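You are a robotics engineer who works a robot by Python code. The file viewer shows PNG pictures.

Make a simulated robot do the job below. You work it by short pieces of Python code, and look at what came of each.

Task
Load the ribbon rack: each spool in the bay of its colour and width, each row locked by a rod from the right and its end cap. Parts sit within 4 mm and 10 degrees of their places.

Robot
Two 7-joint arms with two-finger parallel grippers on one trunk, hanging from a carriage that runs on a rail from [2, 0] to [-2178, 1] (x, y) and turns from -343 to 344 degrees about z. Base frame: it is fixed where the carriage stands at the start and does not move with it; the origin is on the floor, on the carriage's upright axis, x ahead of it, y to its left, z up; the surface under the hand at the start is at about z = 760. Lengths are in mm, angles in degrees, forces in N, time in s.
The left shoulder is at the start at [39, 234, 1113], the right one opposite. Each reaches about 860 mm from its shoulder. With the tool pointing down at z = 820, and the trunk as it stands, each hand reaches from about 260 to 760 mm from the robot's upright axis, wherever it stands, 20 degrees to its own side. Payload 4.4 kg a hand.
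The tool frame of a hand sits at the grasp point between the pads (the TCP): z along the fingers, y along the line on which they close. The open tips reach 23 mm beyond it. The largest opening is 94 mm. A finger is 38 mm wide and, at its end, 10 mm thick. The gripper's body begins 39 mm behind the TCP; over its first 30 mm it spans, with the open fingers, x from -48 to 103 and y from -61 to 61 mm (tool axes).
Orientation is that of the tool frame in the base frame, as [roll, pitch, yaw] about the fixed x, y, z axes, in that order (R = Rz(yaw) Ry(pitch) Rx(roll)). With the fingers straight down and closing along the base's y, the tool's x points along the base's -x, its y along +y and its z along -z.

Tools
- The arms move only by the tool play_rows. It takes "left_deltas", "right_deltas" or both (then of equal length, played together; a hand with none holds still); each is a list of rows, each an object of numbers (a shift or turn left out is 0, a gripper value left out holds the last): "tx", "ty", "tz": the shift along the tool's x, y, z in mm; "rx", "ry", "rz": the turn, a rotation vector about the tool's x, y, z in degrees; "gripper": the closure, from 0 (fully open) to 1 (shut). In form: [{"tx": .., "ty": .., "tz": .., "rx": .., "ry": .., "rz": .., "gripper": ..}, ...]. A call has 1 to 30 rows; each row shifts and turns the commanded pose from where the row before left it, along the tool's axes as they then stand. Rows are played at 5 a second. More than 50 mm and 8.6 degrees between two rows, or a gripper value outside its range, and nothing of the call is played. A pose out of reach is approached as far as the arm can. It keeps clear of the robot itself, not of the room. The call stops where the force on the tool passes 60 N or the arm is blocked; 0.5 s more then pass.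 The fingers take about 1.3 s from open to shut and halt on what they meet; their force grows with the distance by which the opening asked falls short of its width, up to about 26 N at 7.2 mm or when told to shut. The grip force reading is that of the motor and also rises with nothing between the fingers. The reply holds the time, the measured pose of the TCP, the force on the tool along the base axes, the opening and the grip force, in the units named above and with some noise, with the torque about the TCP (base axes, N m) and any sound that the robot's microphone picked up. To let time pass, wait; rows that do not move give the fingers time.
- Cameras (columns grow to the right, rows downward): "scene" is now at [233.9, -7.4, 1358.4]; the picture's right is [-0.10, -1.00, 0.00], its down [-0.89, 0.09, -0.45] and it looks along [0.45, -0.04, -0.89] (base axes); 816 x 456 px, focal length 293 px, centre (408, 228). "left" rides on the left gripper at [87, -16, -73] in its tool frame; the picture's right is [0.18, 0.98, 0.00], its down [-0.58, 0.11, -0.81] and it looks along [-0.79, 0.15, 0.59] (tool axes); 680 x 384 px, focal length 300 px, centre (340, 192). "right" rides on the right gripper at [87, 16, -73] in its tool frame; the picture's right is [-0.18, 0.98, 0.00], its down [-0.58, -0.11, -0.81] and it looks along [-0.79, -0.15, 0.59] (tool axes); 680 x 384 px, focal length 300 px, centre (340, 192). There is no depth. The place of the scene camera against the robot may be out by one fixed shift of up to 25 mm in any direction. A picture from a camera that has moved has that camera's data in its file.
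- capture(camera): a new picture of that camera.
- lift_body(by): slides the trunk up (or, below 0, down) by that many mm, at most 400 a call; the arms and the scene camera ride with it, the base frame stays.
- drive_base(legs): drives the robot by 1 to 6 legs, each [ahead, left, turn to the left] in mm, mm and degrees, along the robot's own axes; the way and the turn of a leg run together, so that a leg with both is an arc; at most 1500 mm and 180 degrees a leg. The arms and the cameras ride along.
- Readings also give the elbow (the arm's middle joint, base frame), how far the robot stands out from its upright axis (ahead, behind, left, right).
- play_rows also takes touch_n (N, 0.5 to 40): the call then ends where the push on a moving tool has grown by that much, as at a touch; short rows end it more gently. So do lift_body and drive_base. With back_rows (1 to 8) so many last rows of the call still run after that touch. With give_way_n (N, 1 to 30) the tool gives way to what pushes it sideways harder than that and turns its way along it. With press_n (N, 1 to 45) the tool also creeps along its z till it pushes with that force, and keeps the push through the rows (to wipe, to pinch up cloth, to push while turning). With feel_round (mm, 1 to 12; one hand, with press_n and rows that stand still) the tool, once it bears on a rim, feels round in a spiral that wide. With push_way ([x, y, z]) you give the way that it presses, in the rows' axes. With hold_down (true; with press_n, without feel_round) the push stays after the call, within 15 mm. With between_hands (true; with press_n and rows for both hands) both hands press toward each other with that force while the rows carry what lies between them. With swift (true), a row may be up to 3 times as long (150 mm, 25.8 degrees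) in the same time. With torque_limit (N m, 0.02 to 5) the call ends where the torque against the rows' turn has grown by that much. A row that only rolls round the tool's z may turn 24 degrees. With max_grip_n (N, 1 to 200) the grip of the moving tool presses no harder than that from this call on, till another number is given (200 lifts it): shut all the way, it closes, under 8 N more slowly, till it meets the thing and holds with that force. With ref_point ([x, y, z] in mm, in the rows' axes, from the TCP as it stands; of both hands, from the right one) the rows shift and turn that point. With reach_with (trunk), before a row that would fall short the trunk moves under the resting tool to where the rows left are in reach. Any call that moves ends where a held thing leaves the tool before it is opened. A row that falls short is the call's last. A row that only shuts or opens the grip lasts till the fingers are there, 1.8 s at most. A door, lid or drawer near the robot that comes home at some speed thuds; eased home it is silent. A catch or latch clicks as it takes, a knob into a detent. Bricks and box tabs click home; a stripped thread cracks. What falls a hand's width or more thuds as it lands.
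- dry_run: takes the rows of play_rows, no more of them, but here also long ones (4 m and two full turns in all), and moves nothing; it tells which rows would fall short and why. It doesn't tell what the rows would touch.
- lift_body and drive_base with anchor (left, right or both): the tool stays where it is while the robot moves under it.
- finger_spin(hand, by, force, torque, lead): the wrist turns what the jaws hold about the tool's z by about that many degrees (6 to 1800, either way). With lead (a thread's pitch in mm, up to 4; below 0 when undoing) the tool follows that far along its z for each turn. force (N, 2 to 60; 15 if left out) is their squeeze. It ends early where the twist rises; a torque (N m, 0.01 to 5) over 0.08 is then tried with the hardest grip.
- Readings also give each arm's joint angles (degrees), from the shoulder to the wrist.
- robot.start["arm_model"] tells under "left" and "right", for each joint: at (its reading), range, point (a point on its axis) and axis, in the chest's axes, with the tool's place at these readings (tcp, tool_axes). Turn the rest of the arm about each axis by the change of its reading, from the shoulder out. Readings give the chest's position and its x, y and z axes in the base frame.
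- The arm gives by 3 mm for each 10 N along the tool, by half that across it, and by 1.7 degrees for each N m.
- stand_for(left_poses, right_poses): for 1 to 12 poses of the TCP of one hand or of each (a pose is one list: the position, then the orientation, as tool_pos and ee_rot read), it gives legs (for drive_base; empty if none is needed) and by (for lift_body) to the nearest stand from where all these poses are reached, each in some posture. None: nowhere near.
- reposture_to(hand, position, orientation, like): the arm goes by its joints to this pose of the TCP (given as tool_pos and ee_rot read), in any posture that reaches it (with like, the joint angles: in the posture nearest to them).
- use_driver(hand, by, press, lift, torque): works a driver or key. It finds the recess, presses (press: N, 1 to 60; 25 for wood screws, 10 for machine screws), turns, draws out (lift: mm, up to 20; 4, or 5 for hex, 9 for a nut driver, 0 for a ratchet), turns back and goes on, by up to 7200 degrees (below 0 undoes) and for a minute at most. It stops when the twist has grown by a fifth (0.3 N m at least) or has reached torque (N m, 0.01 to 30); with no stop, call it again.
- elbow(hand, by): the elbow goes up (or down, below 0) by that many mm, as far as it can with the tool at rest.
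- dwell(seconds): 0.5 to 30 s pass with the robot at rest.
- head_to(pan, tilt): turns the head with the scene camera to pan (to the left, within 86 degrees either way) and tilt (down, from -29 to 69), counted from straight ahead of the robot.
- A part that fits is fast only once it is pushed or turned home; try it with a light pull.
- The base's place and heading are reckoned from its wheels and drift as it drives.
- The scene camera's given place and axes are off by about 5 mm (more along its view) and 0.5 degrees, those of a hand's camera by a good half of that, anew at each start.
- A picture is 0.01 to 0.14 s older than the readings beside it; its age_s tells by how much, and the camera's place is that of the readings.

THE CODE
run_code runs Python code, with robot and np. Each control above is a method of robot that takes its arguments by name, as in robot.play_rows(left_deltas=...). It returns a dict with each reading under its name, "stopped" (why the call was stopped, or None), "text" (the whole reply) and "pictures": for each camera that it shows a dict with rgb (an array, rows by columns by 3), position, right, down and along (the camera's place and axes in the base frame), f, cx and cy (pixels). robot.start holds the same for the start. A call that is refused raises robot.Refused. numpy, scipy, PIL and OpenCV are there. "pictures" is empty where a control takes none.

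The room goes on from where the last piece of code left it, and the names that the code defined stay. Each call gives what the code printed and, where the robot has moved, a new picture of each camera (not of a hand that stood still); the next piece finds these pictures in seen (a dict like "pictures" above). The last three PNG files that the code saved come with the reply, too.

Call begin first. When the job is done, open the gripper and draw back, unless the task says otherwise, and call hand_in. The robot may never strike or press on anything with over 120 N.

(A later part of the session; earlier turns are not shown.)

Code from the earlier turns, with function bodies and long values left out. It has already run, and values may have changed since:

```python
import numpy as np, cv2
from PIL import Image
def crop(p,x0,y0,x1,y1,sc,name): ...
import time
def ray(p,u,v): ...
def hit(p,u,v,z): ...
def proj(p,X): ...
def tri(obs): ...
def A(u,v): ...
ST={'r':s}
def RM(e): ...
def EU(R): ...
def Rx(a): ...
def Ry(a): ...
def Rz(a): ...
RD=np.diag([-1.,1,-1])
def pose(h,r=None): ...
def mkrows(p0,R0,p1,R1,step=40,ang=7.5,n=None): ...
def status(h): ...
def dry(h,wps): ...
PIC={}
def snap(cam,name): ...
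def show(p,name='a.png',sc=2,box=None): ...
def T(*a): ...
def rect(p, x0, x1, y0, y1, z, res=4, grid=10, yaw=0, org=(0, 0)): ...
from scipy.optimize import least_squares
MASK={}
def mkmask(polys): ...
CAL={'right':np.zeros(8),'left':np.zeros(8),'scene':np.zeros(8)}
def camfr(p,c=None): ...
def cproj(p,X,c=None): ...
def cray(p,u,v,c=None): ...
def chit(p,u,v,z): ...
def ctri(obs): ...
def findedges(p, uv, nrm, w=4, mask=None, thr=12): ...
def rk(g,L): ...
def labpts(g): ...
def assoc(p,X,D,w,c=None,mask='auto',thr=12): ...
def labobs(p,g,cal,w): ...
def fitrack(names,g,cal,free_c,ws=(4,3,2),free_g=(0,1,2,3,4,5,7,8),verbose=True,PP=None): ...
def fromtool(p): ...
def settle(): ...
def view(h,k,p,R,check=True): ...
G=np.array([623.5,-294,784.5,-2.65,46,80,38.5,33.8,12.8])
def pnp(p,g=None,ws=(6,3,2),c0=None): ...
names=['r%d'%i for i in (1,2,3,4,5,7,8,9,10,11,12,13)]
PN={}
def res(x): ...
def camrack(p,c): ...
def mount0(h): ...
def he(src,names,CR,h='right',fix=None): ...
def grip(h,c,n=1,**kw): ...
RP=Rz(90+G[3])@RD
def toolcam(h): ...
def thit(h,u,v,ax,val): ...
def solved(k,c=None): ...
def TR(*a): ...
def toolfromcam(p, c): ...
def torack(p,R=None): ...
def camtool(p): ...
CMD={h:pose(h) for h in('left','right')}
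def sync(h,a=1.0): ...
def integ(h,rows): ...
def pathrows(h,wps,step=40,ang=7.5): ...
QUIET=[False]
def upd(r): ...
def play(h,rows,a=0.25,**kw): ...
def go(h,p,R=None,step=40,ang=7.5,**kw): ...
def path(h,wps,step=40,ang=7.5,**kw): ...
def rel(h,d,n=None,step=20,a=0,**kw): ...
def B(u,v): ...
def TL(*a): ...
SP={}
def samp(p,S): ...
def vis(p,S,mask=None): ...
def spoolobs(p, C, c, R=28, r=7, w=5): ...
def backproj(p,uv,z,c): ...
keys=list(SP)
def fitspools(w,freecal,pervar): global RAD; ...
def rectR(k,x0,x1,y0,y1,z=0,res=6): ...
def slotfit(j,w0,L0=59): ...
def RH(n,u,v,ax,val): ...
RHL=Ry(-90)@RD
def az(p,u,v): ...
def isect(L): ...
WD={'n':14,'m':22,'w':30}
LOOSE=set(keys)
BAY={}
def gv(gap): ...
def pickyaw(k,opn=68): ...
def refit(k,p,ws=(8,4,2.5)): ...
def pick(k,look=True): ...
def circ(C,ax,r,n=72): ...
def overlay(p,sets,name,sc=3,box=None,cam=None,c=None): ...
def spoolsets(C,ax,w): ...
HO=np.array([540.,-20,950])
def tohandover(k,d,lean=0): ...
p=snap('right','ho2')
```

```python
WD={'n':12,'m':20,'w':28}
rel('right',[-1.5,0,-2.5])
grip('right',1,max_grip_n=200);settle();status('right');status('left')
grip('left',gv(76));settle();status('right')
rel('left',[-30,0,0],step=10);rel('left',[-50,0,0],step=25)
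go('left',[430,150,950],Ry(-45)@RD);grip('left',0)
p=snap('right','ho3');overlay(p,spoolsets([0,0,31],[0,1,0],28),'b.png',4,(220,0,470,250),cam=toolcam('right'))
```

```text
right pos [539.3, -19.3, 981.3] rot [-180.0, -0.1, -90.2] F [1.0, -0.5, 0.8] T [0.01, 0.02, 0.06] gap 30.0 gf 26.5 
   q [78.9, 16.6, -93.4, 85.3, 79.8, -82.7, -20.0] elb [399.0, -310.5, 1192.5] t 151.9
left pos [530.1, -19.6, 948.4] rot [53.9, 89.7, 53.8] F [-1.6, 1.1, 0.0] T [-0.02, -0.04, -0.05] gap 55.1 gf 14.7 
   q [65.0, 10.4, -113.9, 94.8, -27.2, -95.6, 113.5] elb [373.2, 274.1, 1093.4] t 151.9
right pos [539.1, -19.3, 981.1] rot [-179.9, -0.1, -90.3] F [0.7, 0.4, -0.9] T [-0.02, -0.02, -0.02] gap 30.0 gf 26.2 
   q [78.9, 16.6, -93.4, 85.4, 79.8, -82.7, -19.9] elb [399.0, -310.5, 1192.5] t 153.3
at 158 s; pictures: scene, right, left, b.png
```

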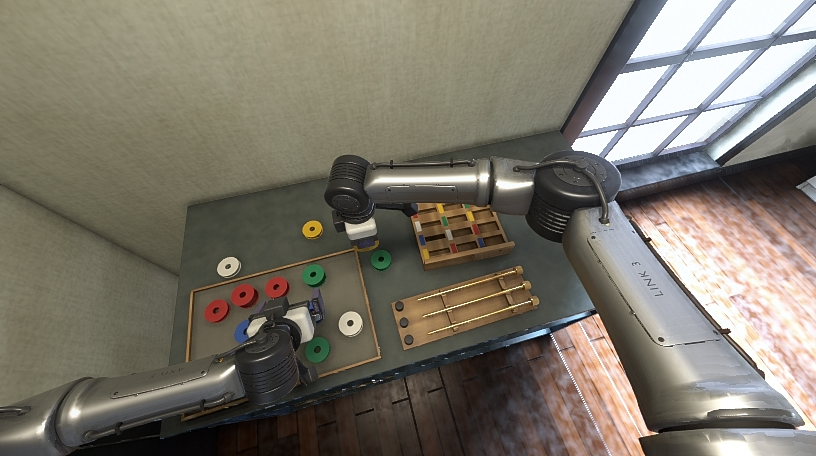

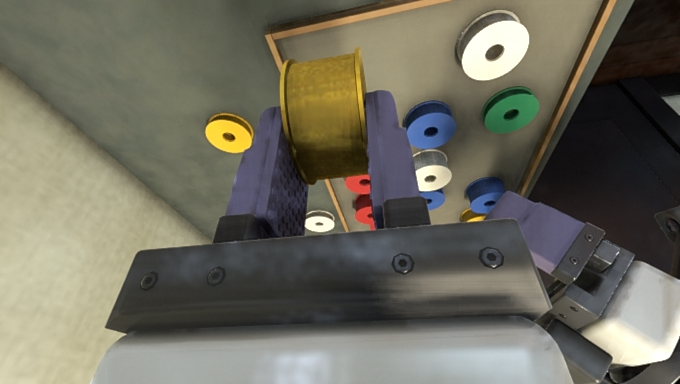

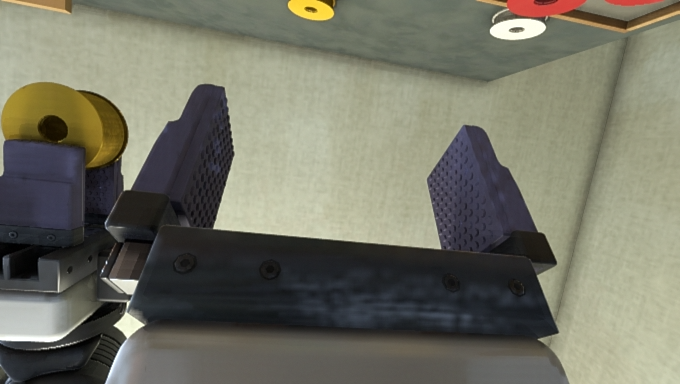

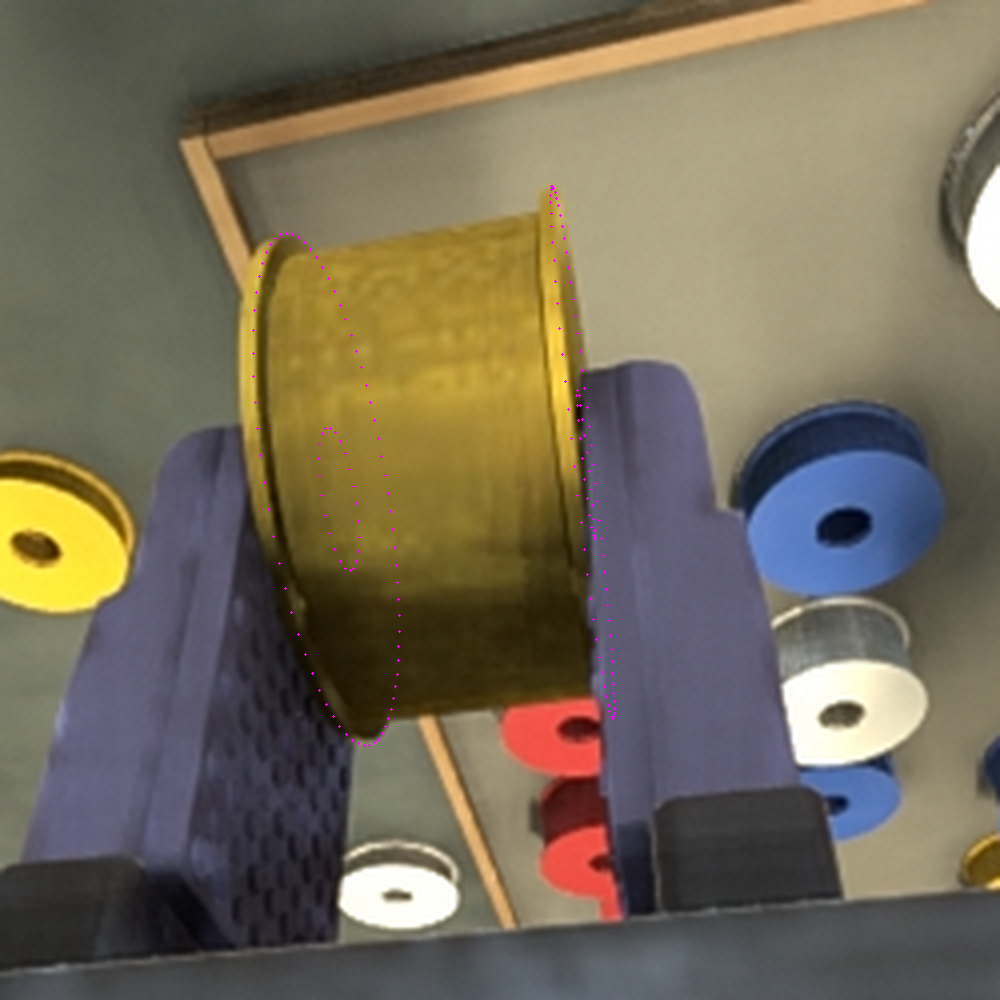

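```python
WD={'n':14,'m':22,'w':30}
BODY={'right':[(135,248),(518,216),(553,310),(570,384),(88,384),(105,325)],'left':[(160,223),(533,254),(560,335),(572,384),(100,384),(126,310)]}
def boxpts(x,y,z): return np.array([[a,b,c] for a in x for b in y for c in z],float)
def dynmask(h,gap,extra=()):
    tc=toolcam(h);polys=[BODY[h]]
    for sg in(1,-1):
        for S in (boxpts((-19,19),(sg*gap/2,sg*(gap/2+10.5)),(0,23)),boxpts((-19,19),(sg*gap/2,sg*(gap/2+15)),(-39,1))):
            polys.append(cv2.convexHull(cproj(tc,S).astype(np.float32))[:,0].round().tolist())
    for S in extra: polys.append(cv2.convexHull(cproj(tc,S).astype(np.float32))[:,0].round().tolist())
    return mkmask(polys)
MASK0=dict(MASK)
def inhand(p,w,z0=31,verbose=True):
    # fit x,y,z and width of a spool held by its faces, from its outline
    tc=toolcam('right');tc['rgb']=p['rgb'];cpos=camfr(tc)[0]
    def model(x):
        C=x[:3];v=cpos-C;a0=np.arctan2(v[2],v[0]);dl=np.arccos(26/np.hypot(v[0],v[2]))
        P=[];D=[]
        for sg,rng in((-1,np.linspace(.25,1.35,14)),(1,np.linspace(.3,1.1,10))):
            for a in a0+rng:
                P.append(C+[28*np.cos(a),sg*x[3]/2,28*np.sin(a)]);D.append([-np.sin(a),0,np.cos(a)])
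        for s_ in(1,-1):
            dl=np.arccos(x[4]/np.hypot(v[0],v[2]));a=a0+s_*dl
            for y in np.linspace(-w/2+3.5,w/2-(3.5 if s_>0 else 6),8): P.append(C+[x[4]*np.cos(a),y,x[4]*np.sin(a)]);D.append([0,1,0])
        return np.array(P),np.array(D,float)
    x=np.array([0,-.4,z0,w,RIB[0]])
    for ww in(6,3,2):
        P,D=model(x);m,n,ok=assoc(tc,P,D,ww,mask=None,thr=5)
        if ww==6:
            m2,n2,ok2=assoc(tc,P,D,2.5,mask=None,thr=5);m[:24],ok[:24]=m2[:24],ok2[:24]
        f=least_squares(lambda x:np.r_[(((cproj(tc,model(x)[0])-m)*n).sum(1))[ok],(x[4]-RIB[0])*RIB[1]],x,loss='soft_l1',f_scale=.4);x=f.x
    if verbose: print('in hand',x,ok.sum(),round(np.median(np.abs(f.fun)),2))
    return x,model(x)[0]
RIB=[26,.5]
x,P=inhand(PIC['ho3'],29.5);overlay(PIC['ho3'],[P],'a.png',5,(260,30,400,200),cam=toolcam('right'))
def rackrel(p,mask,ws=(7,3,2),prior=True):
    # camera pose in the rack frame from labels, with the read orientation as a prior
    MASK[p['cam']]=mask
    try:
        c=CAL[p['cam']].copy();c0=c.copy();X,_=labpts(G)
        for w in ws:
            m,n,ok=labobs(p,G,c,w)
            def res(x):
                c2=c.copy();c2[:6]=x
                return np.r_[(((cproj(p,X,c2)-m)*n).sum(1))[ok],(x[:3]-c0[:3])/.25*.7,(x[3:]-c0[3:6])/3*.5]
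            o=least_squares(res,c[:6],loss='soft_l1',f_scale=.4,x_scale='jac');c[:6]=o.x
    finally: MASK[p['cam']]=MASK0[p['cam']]
    return c,int(ok.sum()),float(np.median(np.abs(o.fun[:-6]))*1.48) if ok.sum() else 9
def slotpts(i,j,z=0):
    w={1:8,0:12,-1:16}[j];t=np.linspace(-1,1,25)
    return np.r_[[[46*i+s_*w,80*j+29.5*a,z] for s_ in(1,-1) for a in t],[[46*i+w*a,80*j+29.5*s_,z] for s_ in(1,-1) for a in t[::3]]]
i,j=BAY['yellow_w'];SH=np.array([0,-.4,31.])
path('right',[([560,-200,960],RP),(rk(G,[46*i,80*j,28+12])-RP@SH,RP)]);settle()
p=snap('right','hv1');mk=dynmask('right',30,[np.vstack(spoolsets(SH,[0,1,0],30)[:2])])
c,n,e=rackrel(p,mk);q,Q=toolfromcam(p,c);print(n,e,c-CAL['right'],'spool in rack',q+Q@SH,'axis',Q[:,1]*57.3)
overlay(p,[rk(G,slotpts(a,b)) for a in range(-2,3) for b in(-1,0,1)],'b.png',2,c=c)
```

```text
in hand [-1.4  -0.95 32.91 30.35 26.14] 40 0.13
75 0.19688435546341107 [ 0.05  0.08  0.04 -0.97  0.13 -0.03  0.    0.  ] spool in rack [  0.81 -80.78  41.87] axis [-57.3   -0.02  -0.12]
at 161 s; pictures: scene, right, a.png, b.png
```

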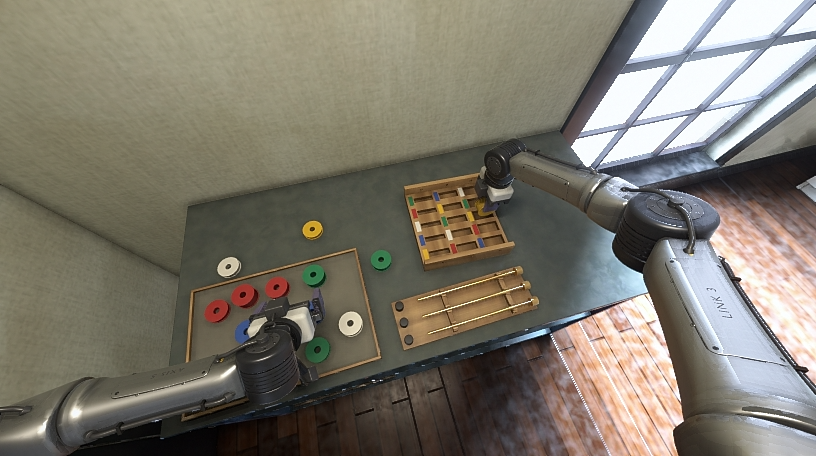

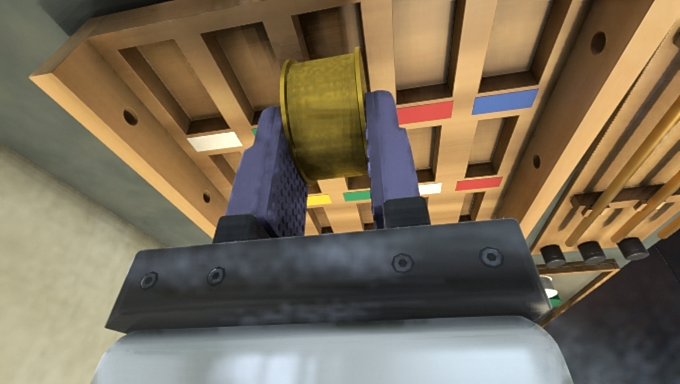

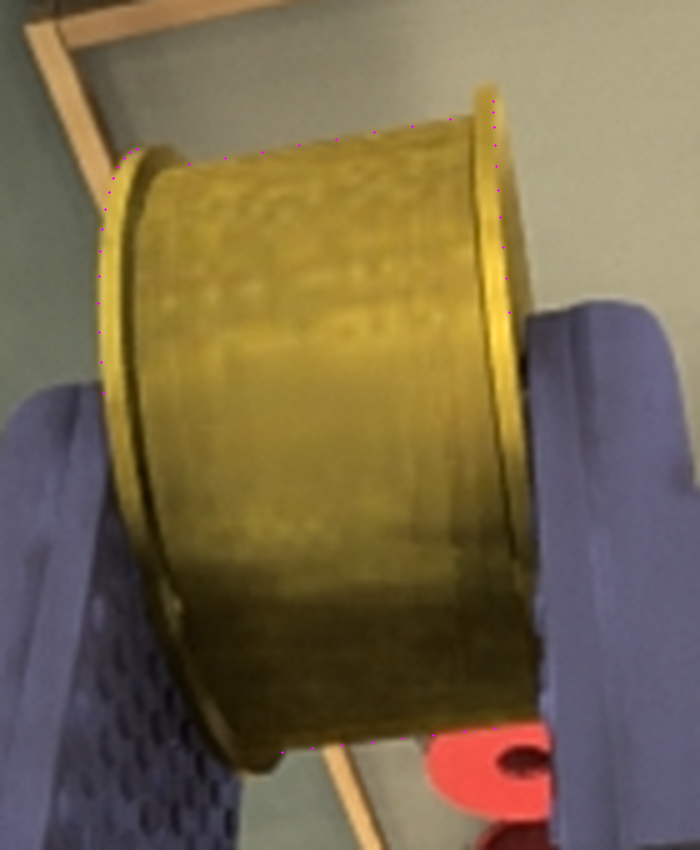

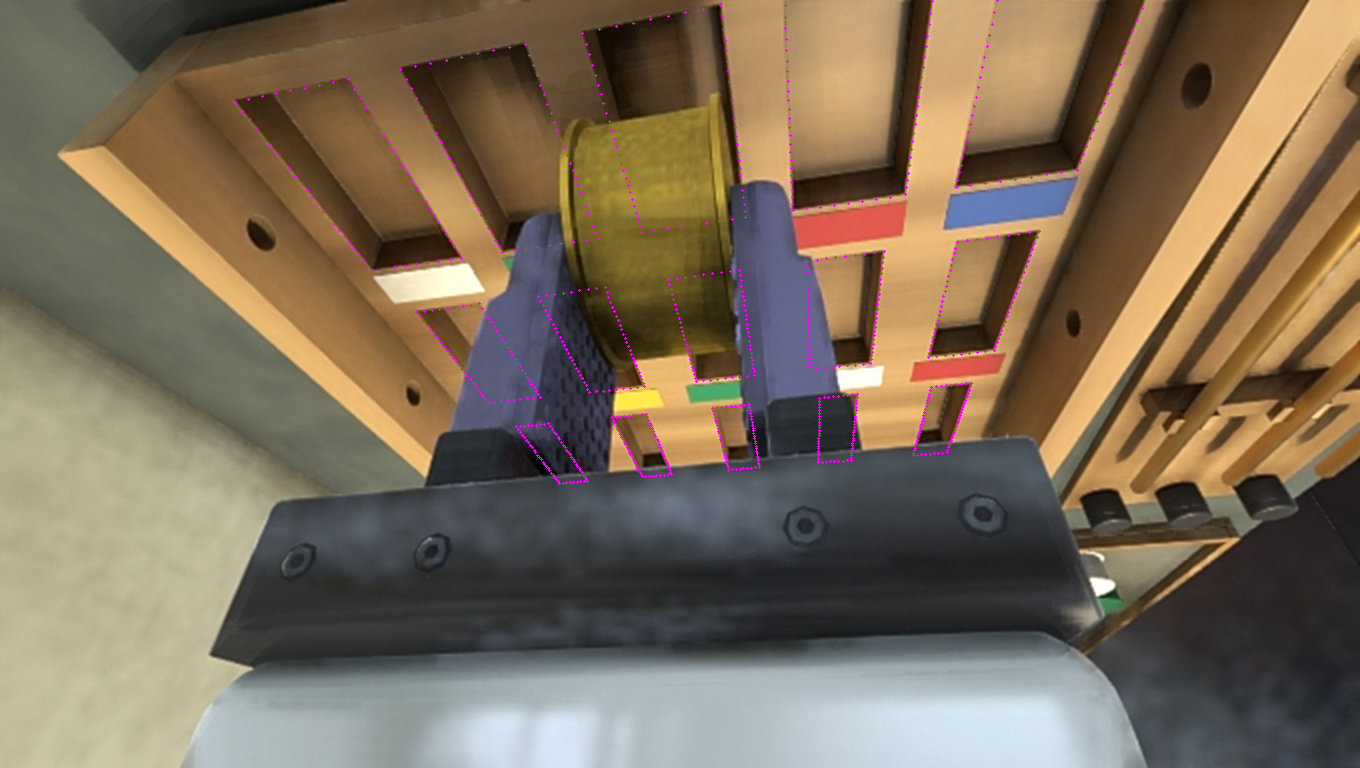

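```python
def measure(SH,w,tag='tmp'):
    settle();p=snap('right',tag);mk=dynmask('right',w,[np.vstack(spoolsets(SH,[0,1,0],w)[:2])])
    c,n,e=rackrel(p,mk);q,Q=toolfromcam(p,c);p['c']=c
    return q+Q@SH,Q,n,e
def servo(SH,w,tgt,tol=.35,maxit=5):
    for it in range(maxit):
        S,Q,n,e=measure(SH,w);d=np.asarray(tgt,float)-S
        print('   servo',S-[tgt[0],tgt[1],0],'ax',-Q[1:,1]*57.3,n,round(e,2))
        assert n>=12 and e<.8 and np.linalg.norm(d[:2])<8
        if abs(d[0])<tol and abs(d[1])<1 and abs(d[2])<2: return S
        rel('right',Rz(G[3])@d,step=6)
    return S
SH=np.array([-.5,-.8,32.]);tgt=[46*i,80*j,28+3.5]
S=servo(SH,30,tgt)
r=rel('right',[0,0,-9],step=1.5,touch_n=3);S,Q,n,e=measure(SH,30);print(S,n,e);status('right')
if not r['stopped']:
    r=rel('right',[0,0,-(S[2]-14)-2],step=1.,touch_n=3);S,Q,n,e=measure(SH,30);print(S,n,e);status('right')
```

```text
servo [ 1.24 -0.22 40.94] ax [0.02 0.12] 75 0.22
   servo [ 0.48 -0.28 32.01] ax [0.06 0.08] 74 0.25
   servo [-0.44  0.86 31.76] ax [0.01 0.08] 75 0.23
   servo [ 0.3  -0.27 31.65] ax [0.04 0.07] 75 0.23
[ -0.5  -80.25  23.14] 74 0.24751812454618402
right pos [620.2, -371.2, 840.7] rot [-179.7, 0.2, -92.4] F [1.5, 0.4, 1.1] T [0.01, -0.05, -0.03] gap 30.0 gf 25.9 
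   q [66.6, 37.6, -91.9, 54.6, 83.9, -65.8, -69.0] elb [328.3, -436.4, 1139.5] t 167.1
STOPPED: stopped in row 12 (right hand): the force on the tool changed by as much as was asked; the commanded pose now lies on the row's line, as far along as the tool got
[  0.34 -80.7   13.58] 59 0.19069027257739266
right pos [619.2, -372.5, 831.4] rot [-179.8, 0.2, -92.4] F [-0.3, -1.3, -0.2] T [0.01, -0.02, 0.0] gap 30.0 gf 26.5 
   q [65.7, 36.5, -91.5, 52.4, 84.0, -65.2, -70.2] elb [329.1, -433.0, 1128.7] t 170.8
at 171 s; pictures: scene, right
```

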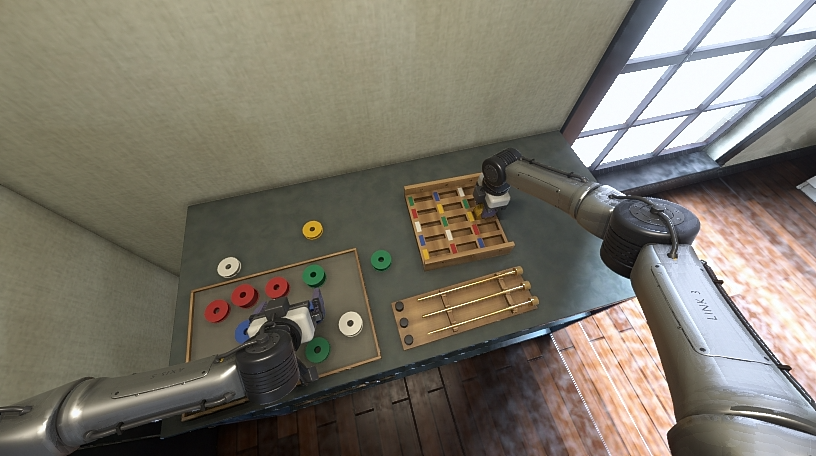

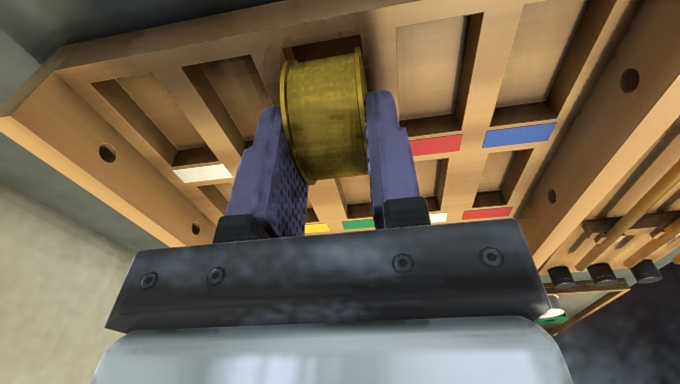

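```python
PLACED=[]
def placedsets(ks=None):
    out=[]
    for k in (PLACED if ks is None else ks):
        i,j=BAY[k];out+=[rk(G,S) for S in spoolsets([46*i,80*j,13.6],[1,0,0],WD[k[-1]])]
    return out
grip('right',gv(35));settle();status('right')
rel('right',[0,0,25],step=5);rel('right',[0,0,40],step=20);grip('right',0);PLACED.append('yellow_w')
go('right',rk(G,[-50,-80,110]),Rz(G[3])@Ry(5)@RD);settle()
p=snap('right','chk');c,n,e=rackrel(p,MASK0['right']);print(n,e)
overlay(p,placedsets(),'a.png',4,(220,0,520,250),c=c)
upd(robot.dwell(seconds=4));p=snap('right','chk');overlay(p,placedsets(),'b.png',4,(220,0,520,250),c=c)
```

```text
right pos [619.2, -372.5, 831.4] rot [-179.8, 0.2, -92.4] F [0.9, -0.1, 0.2] T [-0.02, -0.01, -0.02] gap 34.8 gf 0.0 
   q [65.7, 36.5, -91.5, 52.4, 84.0, -65.2, -70.2] elb [329.1, -433.0, 1128.7] t 172.3
150 0.35779898558901563
at 184 s; pictures: scene, right, a.png, b.png
```

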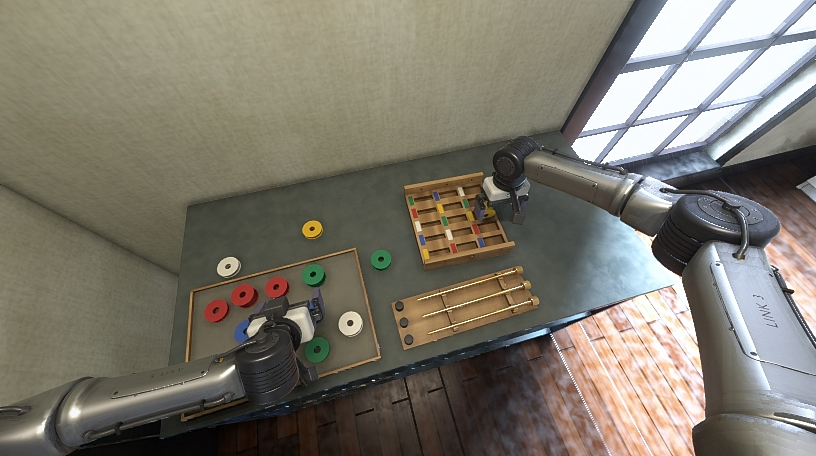

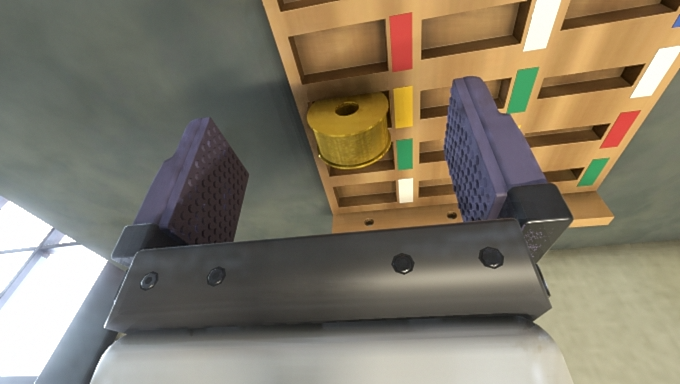

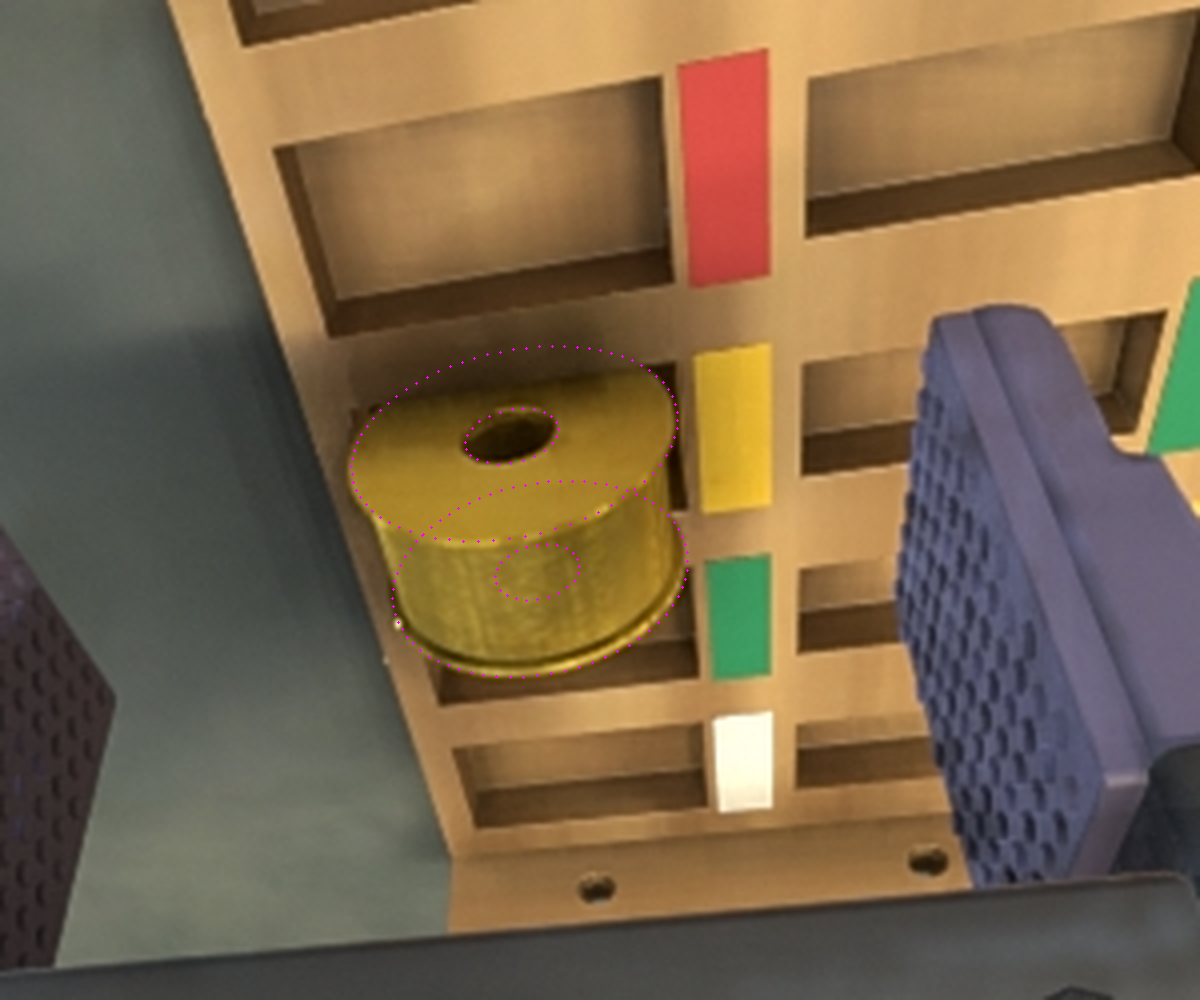

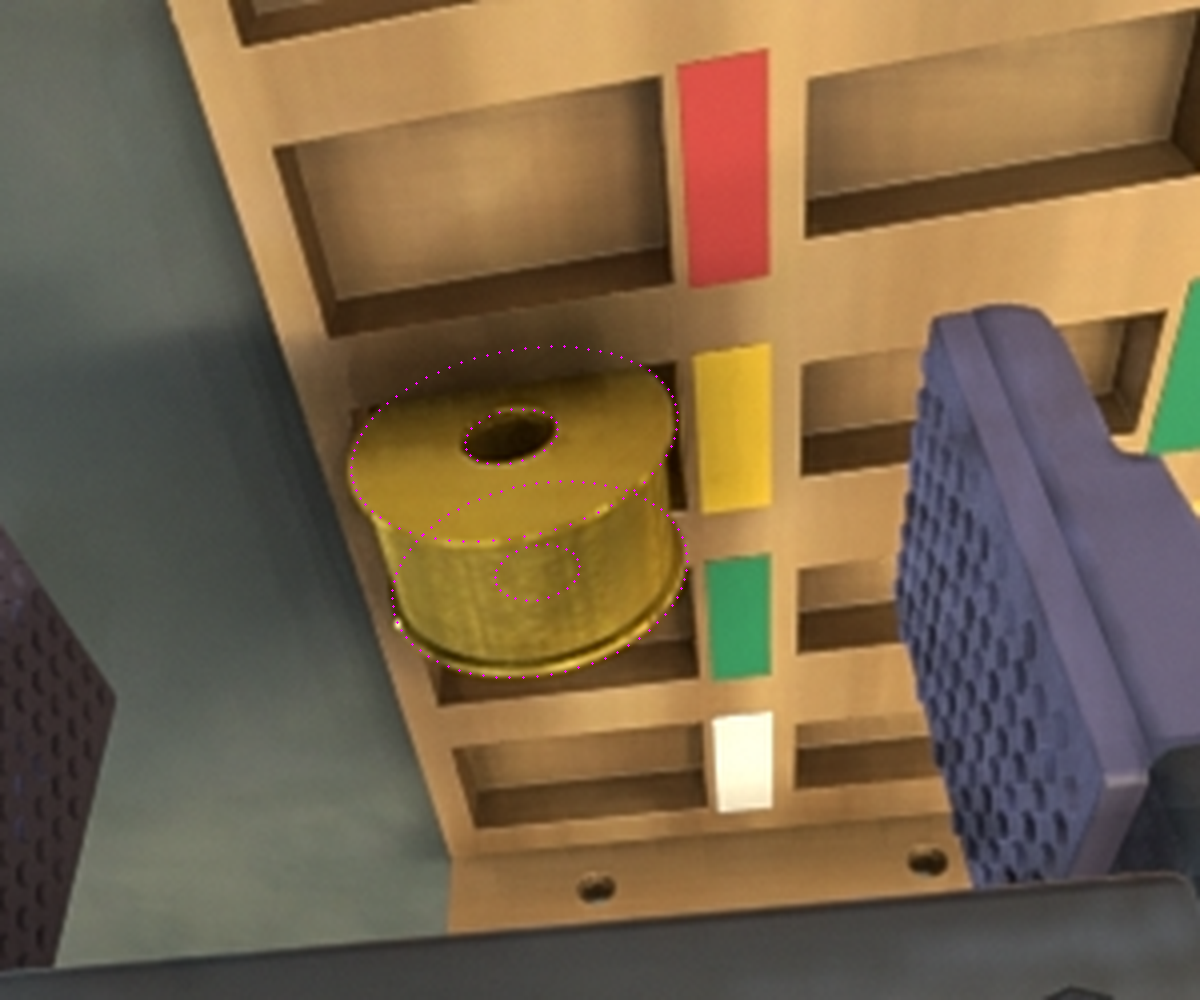

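```python
def inhand(p,w,z0=31,verbose=True):
    tc=toolcam('right');tc['rgb']=p['rgb'];cpos=camfr(tc)[0]
    def model(x):
        C=np.array([x[0],-.75,x[1]]);v=cpos-C;a0=np.arctan2(v[2],v[0]);P=[];D=[]
        for s_ in(1,-1):
            a=a0+s_*np.arccos(RIB[0]/np.hypot(v[0],v[2]))
            for y in np.linspace(-w/2+4,w/2-(3 if s_>0 else 4),10): P.append(C+[RIB[0]*np.cos(a),y,RIB[0]*np.sin(a)]);D.append([0,1,0])
        return np.array(P),np.array(D,float)
    x=np.array([0,z0],float)
    for ww in(11,3,2):
        P,D=model(x);m,n,ok=assoc(tc,P,D,ww,mask=None,thr=4)
        f=least_squares(lambda x:np.r_[(((cproj(tc,model(x)[0])-m)*n).sum(1))[ok],x[0]/1.2,(x[1]-z0)/2.5],x,loss='soft_l1',f_scale=.5);x=f.x
    if verbose: print('  in hand',x,ok.sum(),round(np.median(np.abs(f.fun)),2))
    return np.array([x[0],-.75,x[1]]),model(x)[0]
for rr in(25.6,25.8,26):
    RIB=[rr];inhand(PIC['ho3'],30)
RIB=[25.9]
def hullmask(p,sets,mask,c=None):
    m=mask.copy();o,Rc,_,_=camfr(p,c)
    for S in sets:
        if ((S-o)@Rc[:,2]).min()<15: continue
        h_=cv2.convexHull(np.clip(cproj(p,S,c),-3000,3000).astype(np.float32))[:,0].round().astype(np.int32)
        cv2.fillPoly(m,[h_],0);cv2.polylines(m,[h_],True,0,11)
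    return m
def occl():
    S=placedsets();out=[np.vstack(S[a:a+2]) for a in range(0,len(S),4)]
    out+=[rk(G,boxpts((s_*118,s_*130),(y,y+50),(-24,29))) for s_ in(1,-1) for y in(-118,-68,-18,32,82)]
    return out
def measure(SH,w,tag='tmp'):
    settle();p=snap('right',tag);mk=dynmask('right',w,[np.vstack(spoolsets(SH,[0,1,0],w)[:2])]);mk=hullmask(p,occl(),mk)
    c,n,e=rackrel(p,mk);q,Q=toolfromcam(p,c);p['c']=c
    return q+Q@SH,Q,n,e
def pick(k):
    w=WD[k[-1]];yaw,cl=pickyaw(k);R=Rz(yaw)@RD
    floor=767.6 if SP[k][2]-w>764 else 761.0
    zg=floor+23+1.6;C=SP[k].copy()
    if ST['r']['left_finger_gap']<90: grip('left',0)
    wps=[([C[0],C[1],zg+120],R),([C[0],C[1],zg+65],R)]
    t=dry('left',wps+[([C[0],C[1],zg],R)]);assert 'every row' in t,t
    r=path('left',wps);assert not r['stopped'];settle()
    p=snap('left','pick_'+k);f=refit(k,p)
    if f is None: print('  no refit');d=C-CMD['left'][0]
    else:
        tp,tR=camtool(p);d=f[0]-tp
        print(k,'yaw',yaw,'clear %.1f'%cl,'refit shift',f[0]-C,f[1],round(f[2],2),'rel',d)
    assert np.linalg.norm(d[:2])<8
    grip('left',gv(68))
    rel('left',[d[0],d[1],-30])
    r=rel('left',[0,0,zg-CMD['left'][0][2]],step=5,touch_n=4)
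    if r['stopped']:
        status('left');assert pose('left')[0][2]<zg+3.5;rel('left',[0,0,1.5])
    grip('left',1,max_grip_n=18);settle()
    gap=ST['r']['left_finger_gap'];assert 50<gap<58,gap
    r=rel('left',[0,0,20],step=10);r=rel('left',[0,0,70],step=35)
    LOOSE.discard(k);assert 50<ST['r']['left_finger_gap']<58
    return snap('left','held_'+k)
def tohandover(k,d):
    w=WD[k[-1]];zs=24.6-w/2;RR=Rz(90)@RD
    if CMD['right'][0][2]<1000: rel('right',[0,0,60],step=30)
    wl=[([450,120,950],Ry(-35)@RD),(HO-[zs,0,0],RHL)]
    wr=[([540,-200,1050],RR),(HO+[0,0,51-d+65],RR)]
    for h,wp in(('left',wl),('right',wr)):
        t=dry(h,wp);assert 'every row' in t,t
        r=path(h,wp);assert not r['stopped']
    grip('right',gv(w+16));settle()
    r=rel('right',[0,0,-30],step=15,a=.25);r=rel('right',[0,0,-35],step=5,touch_n=4);assert not r['stopped'];settle()
    return snap('right','ho_'+k)
def takeover(k,d):
    w=WD[k[-1]]
    grip('right',1,max_grip_n=200);settle();r=ST['r']
    print('  right gap',r['right_finger_gap'],'F',r['right_force']);assert abs(r['right_finger_gap']-w)<2.5
    grip('left',gv(76));settle()
    rel('left',[-30,0,0],step=10);rel('left',[-50,0,0],step=25)
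    go('left',[430,170,950],Ry(-30)@RD);grip('left',0)
    assert abs(ST['r']['right_finger_gap']-w)<2.5
    p=snap('right','in_'+k);SH,P=inhand(p,w,51-d);p['SH']=SH
    return SH
def place(k,SH,lean=0):
    w=WD[k[-1]];i,j=BAY[k];R=Rz(90+G[3])@Ry(lean)@RD
    tg=lambda z:rk(G,[46*i,80*j,z])-R@SH
    wps=[(tg(125)*[.5,.5,1]+CMD['right'][0]*[.5,.5,0],R),(tg(95),R),(tg(78),R)]
    t=dry('right',wps+[(tg(12),R)]);assert 'every row' in t,t
    r=path('right',wps);assert not r['stopped']
    S,Q,n,e=measure(SH,w);d=[46*i,80*j,78]-S;print('   high',d,n,round(e,2));assert n>=12 and e<.8 and np.linalg.norm(d)<8
    r=rel('right',Rz(G[3])@(d+[0,0,-20]),step=10);r=rel('right',[0,0,-24],step=4,touch_n=3);assert not r['stopped']
    for tr in range(4):
        S=servo(SH,w,[46*i,80*j,31.5])
        r=rel('right',[0,0,-(S[2]-22.5)],step=1.5,touch_n=3)
        if not r['stopped']: break
        S,Q,n,e=measure(SH,w);print('   touched at',S-[46*i,80*j,0]);rel('right',[0,0,31.5-S[2]],step=3)
    else: raise RuntimeError('no entry')
    S,Q,n,e=measure(SH,w)
    zmin=11.5
    if j==-1 and abs(i)==2: zmin=max(zmin,30.3-(SH[2]-23))
    r=rel('right',[0,(80*j-S[1])*.7,-(S[2]-zmin)],step=1.,touch_n=3);S,Q,n,e=measure(SH,w,'seat_'+k);print('  seated',S-[46*i,80*j,0],bool(r['stopped']),ST['r']['right_force'])
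    assert S[2]<18
    grip('right',gv(w+4));settle()
    rel('right',[0,0,25],step=5);rel('right',[0,0,45],step=22);grip('right',0);PLACED.append(k)
def cycle(k,d=20,lean=0):
    QUIET[0]=True
    try:
        pick(k);tohandover(k,d);SH=takeover(k,d);place(k,SH,lean)
    finally: QUIET[0]=False
    print(k,'done at',ST['r']['time_s'])
def check(name='a.png',sc=2):
    settle();p=snap('right','chk');c,n,e=rackrel(p,hullmask(p,occl(),MASK0['right']));print('check',n,e)
    overlay(p,placedsets(),name,sc,(0,0,680,260),c=c)
cycle('red_w');check()
p=PIC['in_red_w'];overlay(p,spoolsets(p['SH'],[0,1,0],30),'b.png',4,(220,0,470,250),cam=toolcam('right'))
```

```text
in hand [ 0.38 30.79] 20 0.11
  in hand [-0.22 31.51] 20 0.15
  in hand [-0.87 32.29] 20 0.14
  (resync left [-3.48  1.37 -4.3 ] )
red_w yaw -45 clear 11.3 refit shift [0.87 0.98 0.  ] 51 0.18 rel [  2.95   1.58 -56.91]
  right gap 29.6 F [3.3, 0.4, -0.8]
  in hand [ 1.64 31.19] 20 0.12
   high [-0.53  0.26  0.68] 40 0.27
   servo [-0.12  1.51 32.81] ax [ 0.36 -0.07] 11 0.26
Traceback (most recent call last):
  File "code31", line 109, in <module>
    cycle('red_w');check()
    ~~~~~^^^^^^^^^
  File "code31", line 103, in cycle
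    pick(k);tohandover(k,d);SH=takeover(k,d);place(k,SH,lean)
                                             ~~~~~^^^^^^^^^^^
  File "code31", line 88, in place
    S=servo(SH,w,[46*i,80*j,31.5])
  File "code29", line 10, in servo
    assert n>=12 and e<.8 and np.linalg.norm(d[:2])<8
           ^^^^^^^^^^^^^^^^^^^^^^^^^^^^^^^^^^^^^^^^^^
AssertionError
at 222 s; pictures: scene, right, left
```

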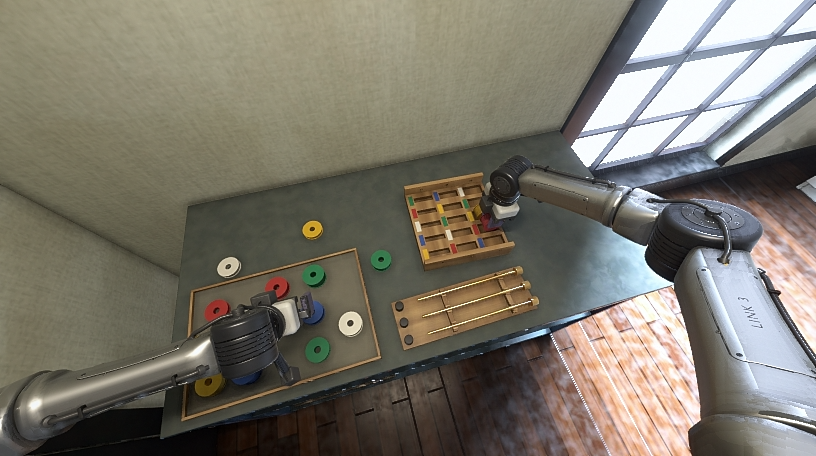

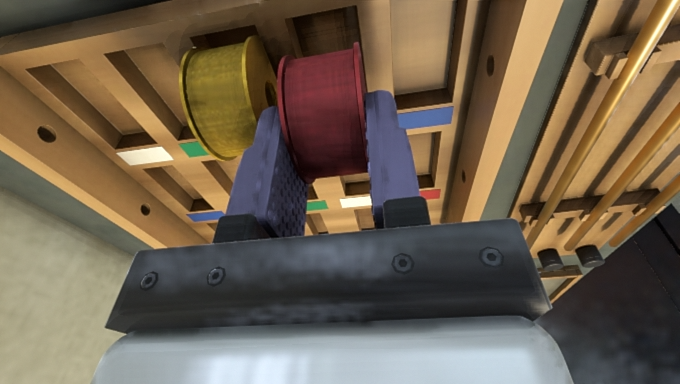

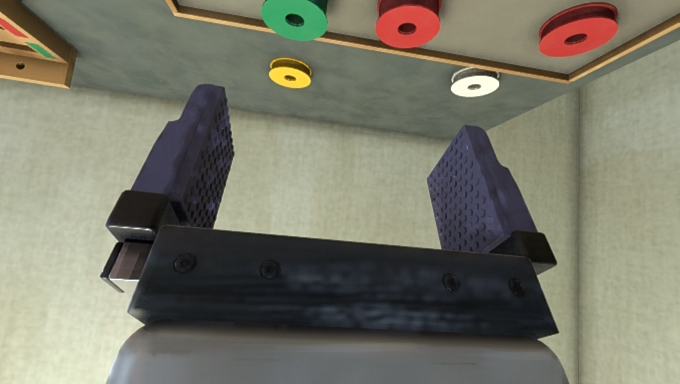

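```python
def seg(a,b,step=4,end=2.0):
    a=np.array(a,float);b=np.array(b,float);L=np.linalg.norm(b-a);d=(b-a)/L
    t=np.linspace(end,L-end,max(2,int((L-2*end)/step)+1));return a+np.outer(t,d),np.tile(d,(len(t),1))
def rackmodel(m):
    zp,zt,xi,xo,y0,y1,zh,rh=m;S=[]
    for j,w in{1:8,0:12,-1:16}.items():
        for i in range(-2,3):
            x,y=46*i,80*j
            for s_ in(1,-1):
                S.append(seg([x+s_*w,y-29.5,zp],[x+s_*w,y+29.5,zp],5,3));S.append(seg([x-w,y+s_*29.5,zp],[x+w,y+s_*29.5,zp],5,3))
                S.append(seg([x+s_*17,y+32,0],[x+s_*17,y+45,0],2,3));S.append(seg([x-17,y+38.5+s_*6.5,0],[x+17,y+38.5+s_*6.5,0],5,3))
    nflat=sum(len(a) for a,b in S)
    for s_ in(1,-1):
        for x in(xi,xo):
            P,D=seg([s_*x,-118,zt],[s_*x,132,zt],6,4);S.append((P,D))
        for y in(y0,y1): S.append(seg([s_*119,y,zt],[s_*129,y,zt],3,2))
    for y in(y0,y1): S.append(seg([-116,y,zp],[116,y,zp],8,4))
    t=np.linspace(0,2*np.pi,12,endpoint=False);nh0=sum(len(a) for a,b in S);NH=[]
    for x,nx in((xi,-1),(-xi,1),(xo,1),(-xo,-1)):
        for j in(-1,0,1):
            S.append((np.c_[np.full(12,x),80*j+rh*np.cos(t),zh+rh*np.sin(t)],np.c_[0*t,-np.sin(t),np.cos(t)]));NH+=[nx]*12
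    P=np.vstack([a for a,b in S]);D=np.vstack([b for a,b in S]);N=np.r_[np.zeros(nh0),NH]
    return P,D,N
RM0=np.array([-.3,29,118,130,-118,132,13.6,4.8])
def visible(P,N,o,extra=()):
    # o: camera in the rack frame; test against walls and placed spools
    ok=(N==0)|(N*(o[0]-P[:,0])>0.25*np.linalg.norm(o-P,axis=1))
    d=o-P;L=np.linalg.norm(d,axis=1);d=d/L[:,None]
    T_=np.arange(2.5,130,1.5);Q=P[:,None,:]+d[:,None,:]*T_[None,:,None];inr=T_[None,:]<L[:,None]
    mg=np.clip(T_*.12,0,2)[None,:]-.3
    ax=np.abs(Q[...,0])
    ok&=~((ax>118-mg)&(ax<130+mg)&(Q[...,2]<29+mg)&(Q[...,1]>-120)&(Q[...,1]<134)&inr).any(1)
    for k in PLACED:
        i,j=BAY[k];w=WD[k[-1]]
        ok&=~((np.abs(Q[...,0]-46*i)<w/2+2.5)&(np.hypot(Q[...,1]-80*j,Q[...,2]-13.6)<31)).any(1)
    return ok
def gradimg(p):
    if 'gx' not in p:
        im=cv2.GaussianBlur(p['rgb'].astype(np.float32),(0,0),1.0)
        p['gx']=cv2.Sobel(im,cv2.CV_32F,1,0)/8;p['gy']=cv2.Sobel(im,cv2.CV_32F,0,1)/8
    return p['gx'],p['gy']
def track(p,mask,rng=5,m=None,ret=False):
    h=p['cam'];c0=CAL[h].copy();c=c0.copy();P,D,N=rackmodel(RM0 if m is None else m)
    o,Rc=camrack(p,c);ok=visible(P,N,o)&((P-o)@Rc[:,2]>25);X=rk(G,P);Dw=D@Rz(G[3]).T
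    ok&=vis(p,np.clip(cproj(p,X,c),-10,2000),mask);idx=np.where(ok)[0];X=X[ok];Dw=Dw[ok]
    if len(X)<15: return c,0,9.
    uv=cproj(p,X,c);t=cproj(p,X+Dw*.1,c)-uv;t/=np.linalg.norm(t,axis=1,keepdims=True);n=np.stack([-t[:,1],t[:,0]],1)
    gx,gy=gradimg(p);Rw=camfr(p,c0)[1]
    def score(dd):
        S=cproj(p,X[None]-dd[:,None,:],c);u=np.clip(S[...,0].astype(int),0,679);v=np.clip(S[...,1].astype(int),0,383)
        g=np.linalg.norm(gx[v,u]*n[None,:,0:1]+gy[v,u]*n[None,:,1:2],axis=2)
        return np.minimum(g,25).mean(1)-.02*(dd**2).sum(1)/rng
    a=np.arange(-rng,rng+.1,1.);dd=np.stack(np.meshgrid(a,a,a),-1).reshape(-1,3);b=dd[score(dd).argmax()]
    c[3:6]+=Rw.T@b
    for w in(2.5,2,1.5):
        mm,n,ok=assoc(p,X,Dw,w,c,mask,thr=5)
        def res(x):
            c2=c.copy();c2[:6]=x
            return np.r_[(((cproj(p,X,c2)-mm)*n).sum(1))[ok],(x[:3]-c0[:3])/.25*.7,(x[3:]-c0[3:6])/3*.3]
        f=least_squares(res,c[:6],loss='cauchy',f_scale=.4,x_scale='jac');c[:6]=f.x
    e=float(np.median(np.abs(f.fun[:-6]))*1.48)
    if ret: return c,idx[ok],mm[ok],n[ok]
    return c,int(ok.sum()),e
# refine the wall/hole sizes on the empty-rack views
sv=PLACED[:];PLACED.clear()
for it in range(2):
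    OB={k:track(PIC[k],MASK0['right'],ret=True) for k in names}
    def res(x):
        P=rk(G,rackmodel(x)[0])
        return np.concatenate([((cproj(PIC[k],P[ix],c)-mm)*n).sum(1) for k,(c,ix,mm,n) in OB.items()])
    RM0=least_squares(res,RM0,loss='cauchy',f_scale=.4).x;print(RM0)
for k in names[:8]:
    c,n,e=track(PIC[k],MASK0['right']);print(k,n,round(e,2),camrack(PIC[k],c)[0]-camrack(PIC[k],PN[k][0])[0])
PLACED+=sv
def measure(SH,w,tag='tmp'):
    settle();p=snap('right',tag);mk=dynmask('right',w,[np.vstack(spoolsets(SH,[0,1,0],w)[:2])])
    c,n,e=track(p,mk);q,Q=toolfromcam(p,c);p['c']=c
    return q+Q@SH,Q,n,e
RIB=[25.8];SH,_=inhand(PIC['in_red_w'],30)
t=time.time();print(measure(SH,30),time.time()-t);p=PIC['tmp'];P,D,N=rackmodel(RM0);ok=visible(P,N,camrack(p,p['c'])[0]);overlay(p,[rk(G,P[ok])],'a.png',2,(0,0,680,260),c=p['c'])
overlay(p,spoolsets(SH,[0,1,0],30),'b.png',4,(220,0,470,250),cam=toolcam('right'))
```

```text
[  -0.45   29.28  117.98  130.07 -118.08  132.03   13.73    4.63]
[  -0.52   29.4   117.99  130.08 -118.08  132.05   13.83    4.61]
r1 536 0.18 [1.72 2.5  2.1 ]
r2 588 0.16 [0.67 1.67 1.61]
r3 474 0.14 [0.04 2.07 1.25]
r4 498 0.12 [1.44 1.8  1.77]
r5 387 0.18 [0.81 1.   2.26]
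r7 587 0.18 [1.26 2.24 1.85]
r8 506 0.18 [1.56 1.82 1.29]
r9 696 0.18 [1.67 1.87 1.29]
  in hand [ 1.98 30.78] 20 0.12
(array([-46.25, -80.4 ,  34.55]), array([[ 0.01, -1.  , -0.  ],
       [-1.  , -0.01,  0.  ],
       [-0.  ,  0.  , -1.  ]]), 369, 0.20458160619485422) 1.9581787586212158
at 222 s; pictures: scene, a.png, b.png
```

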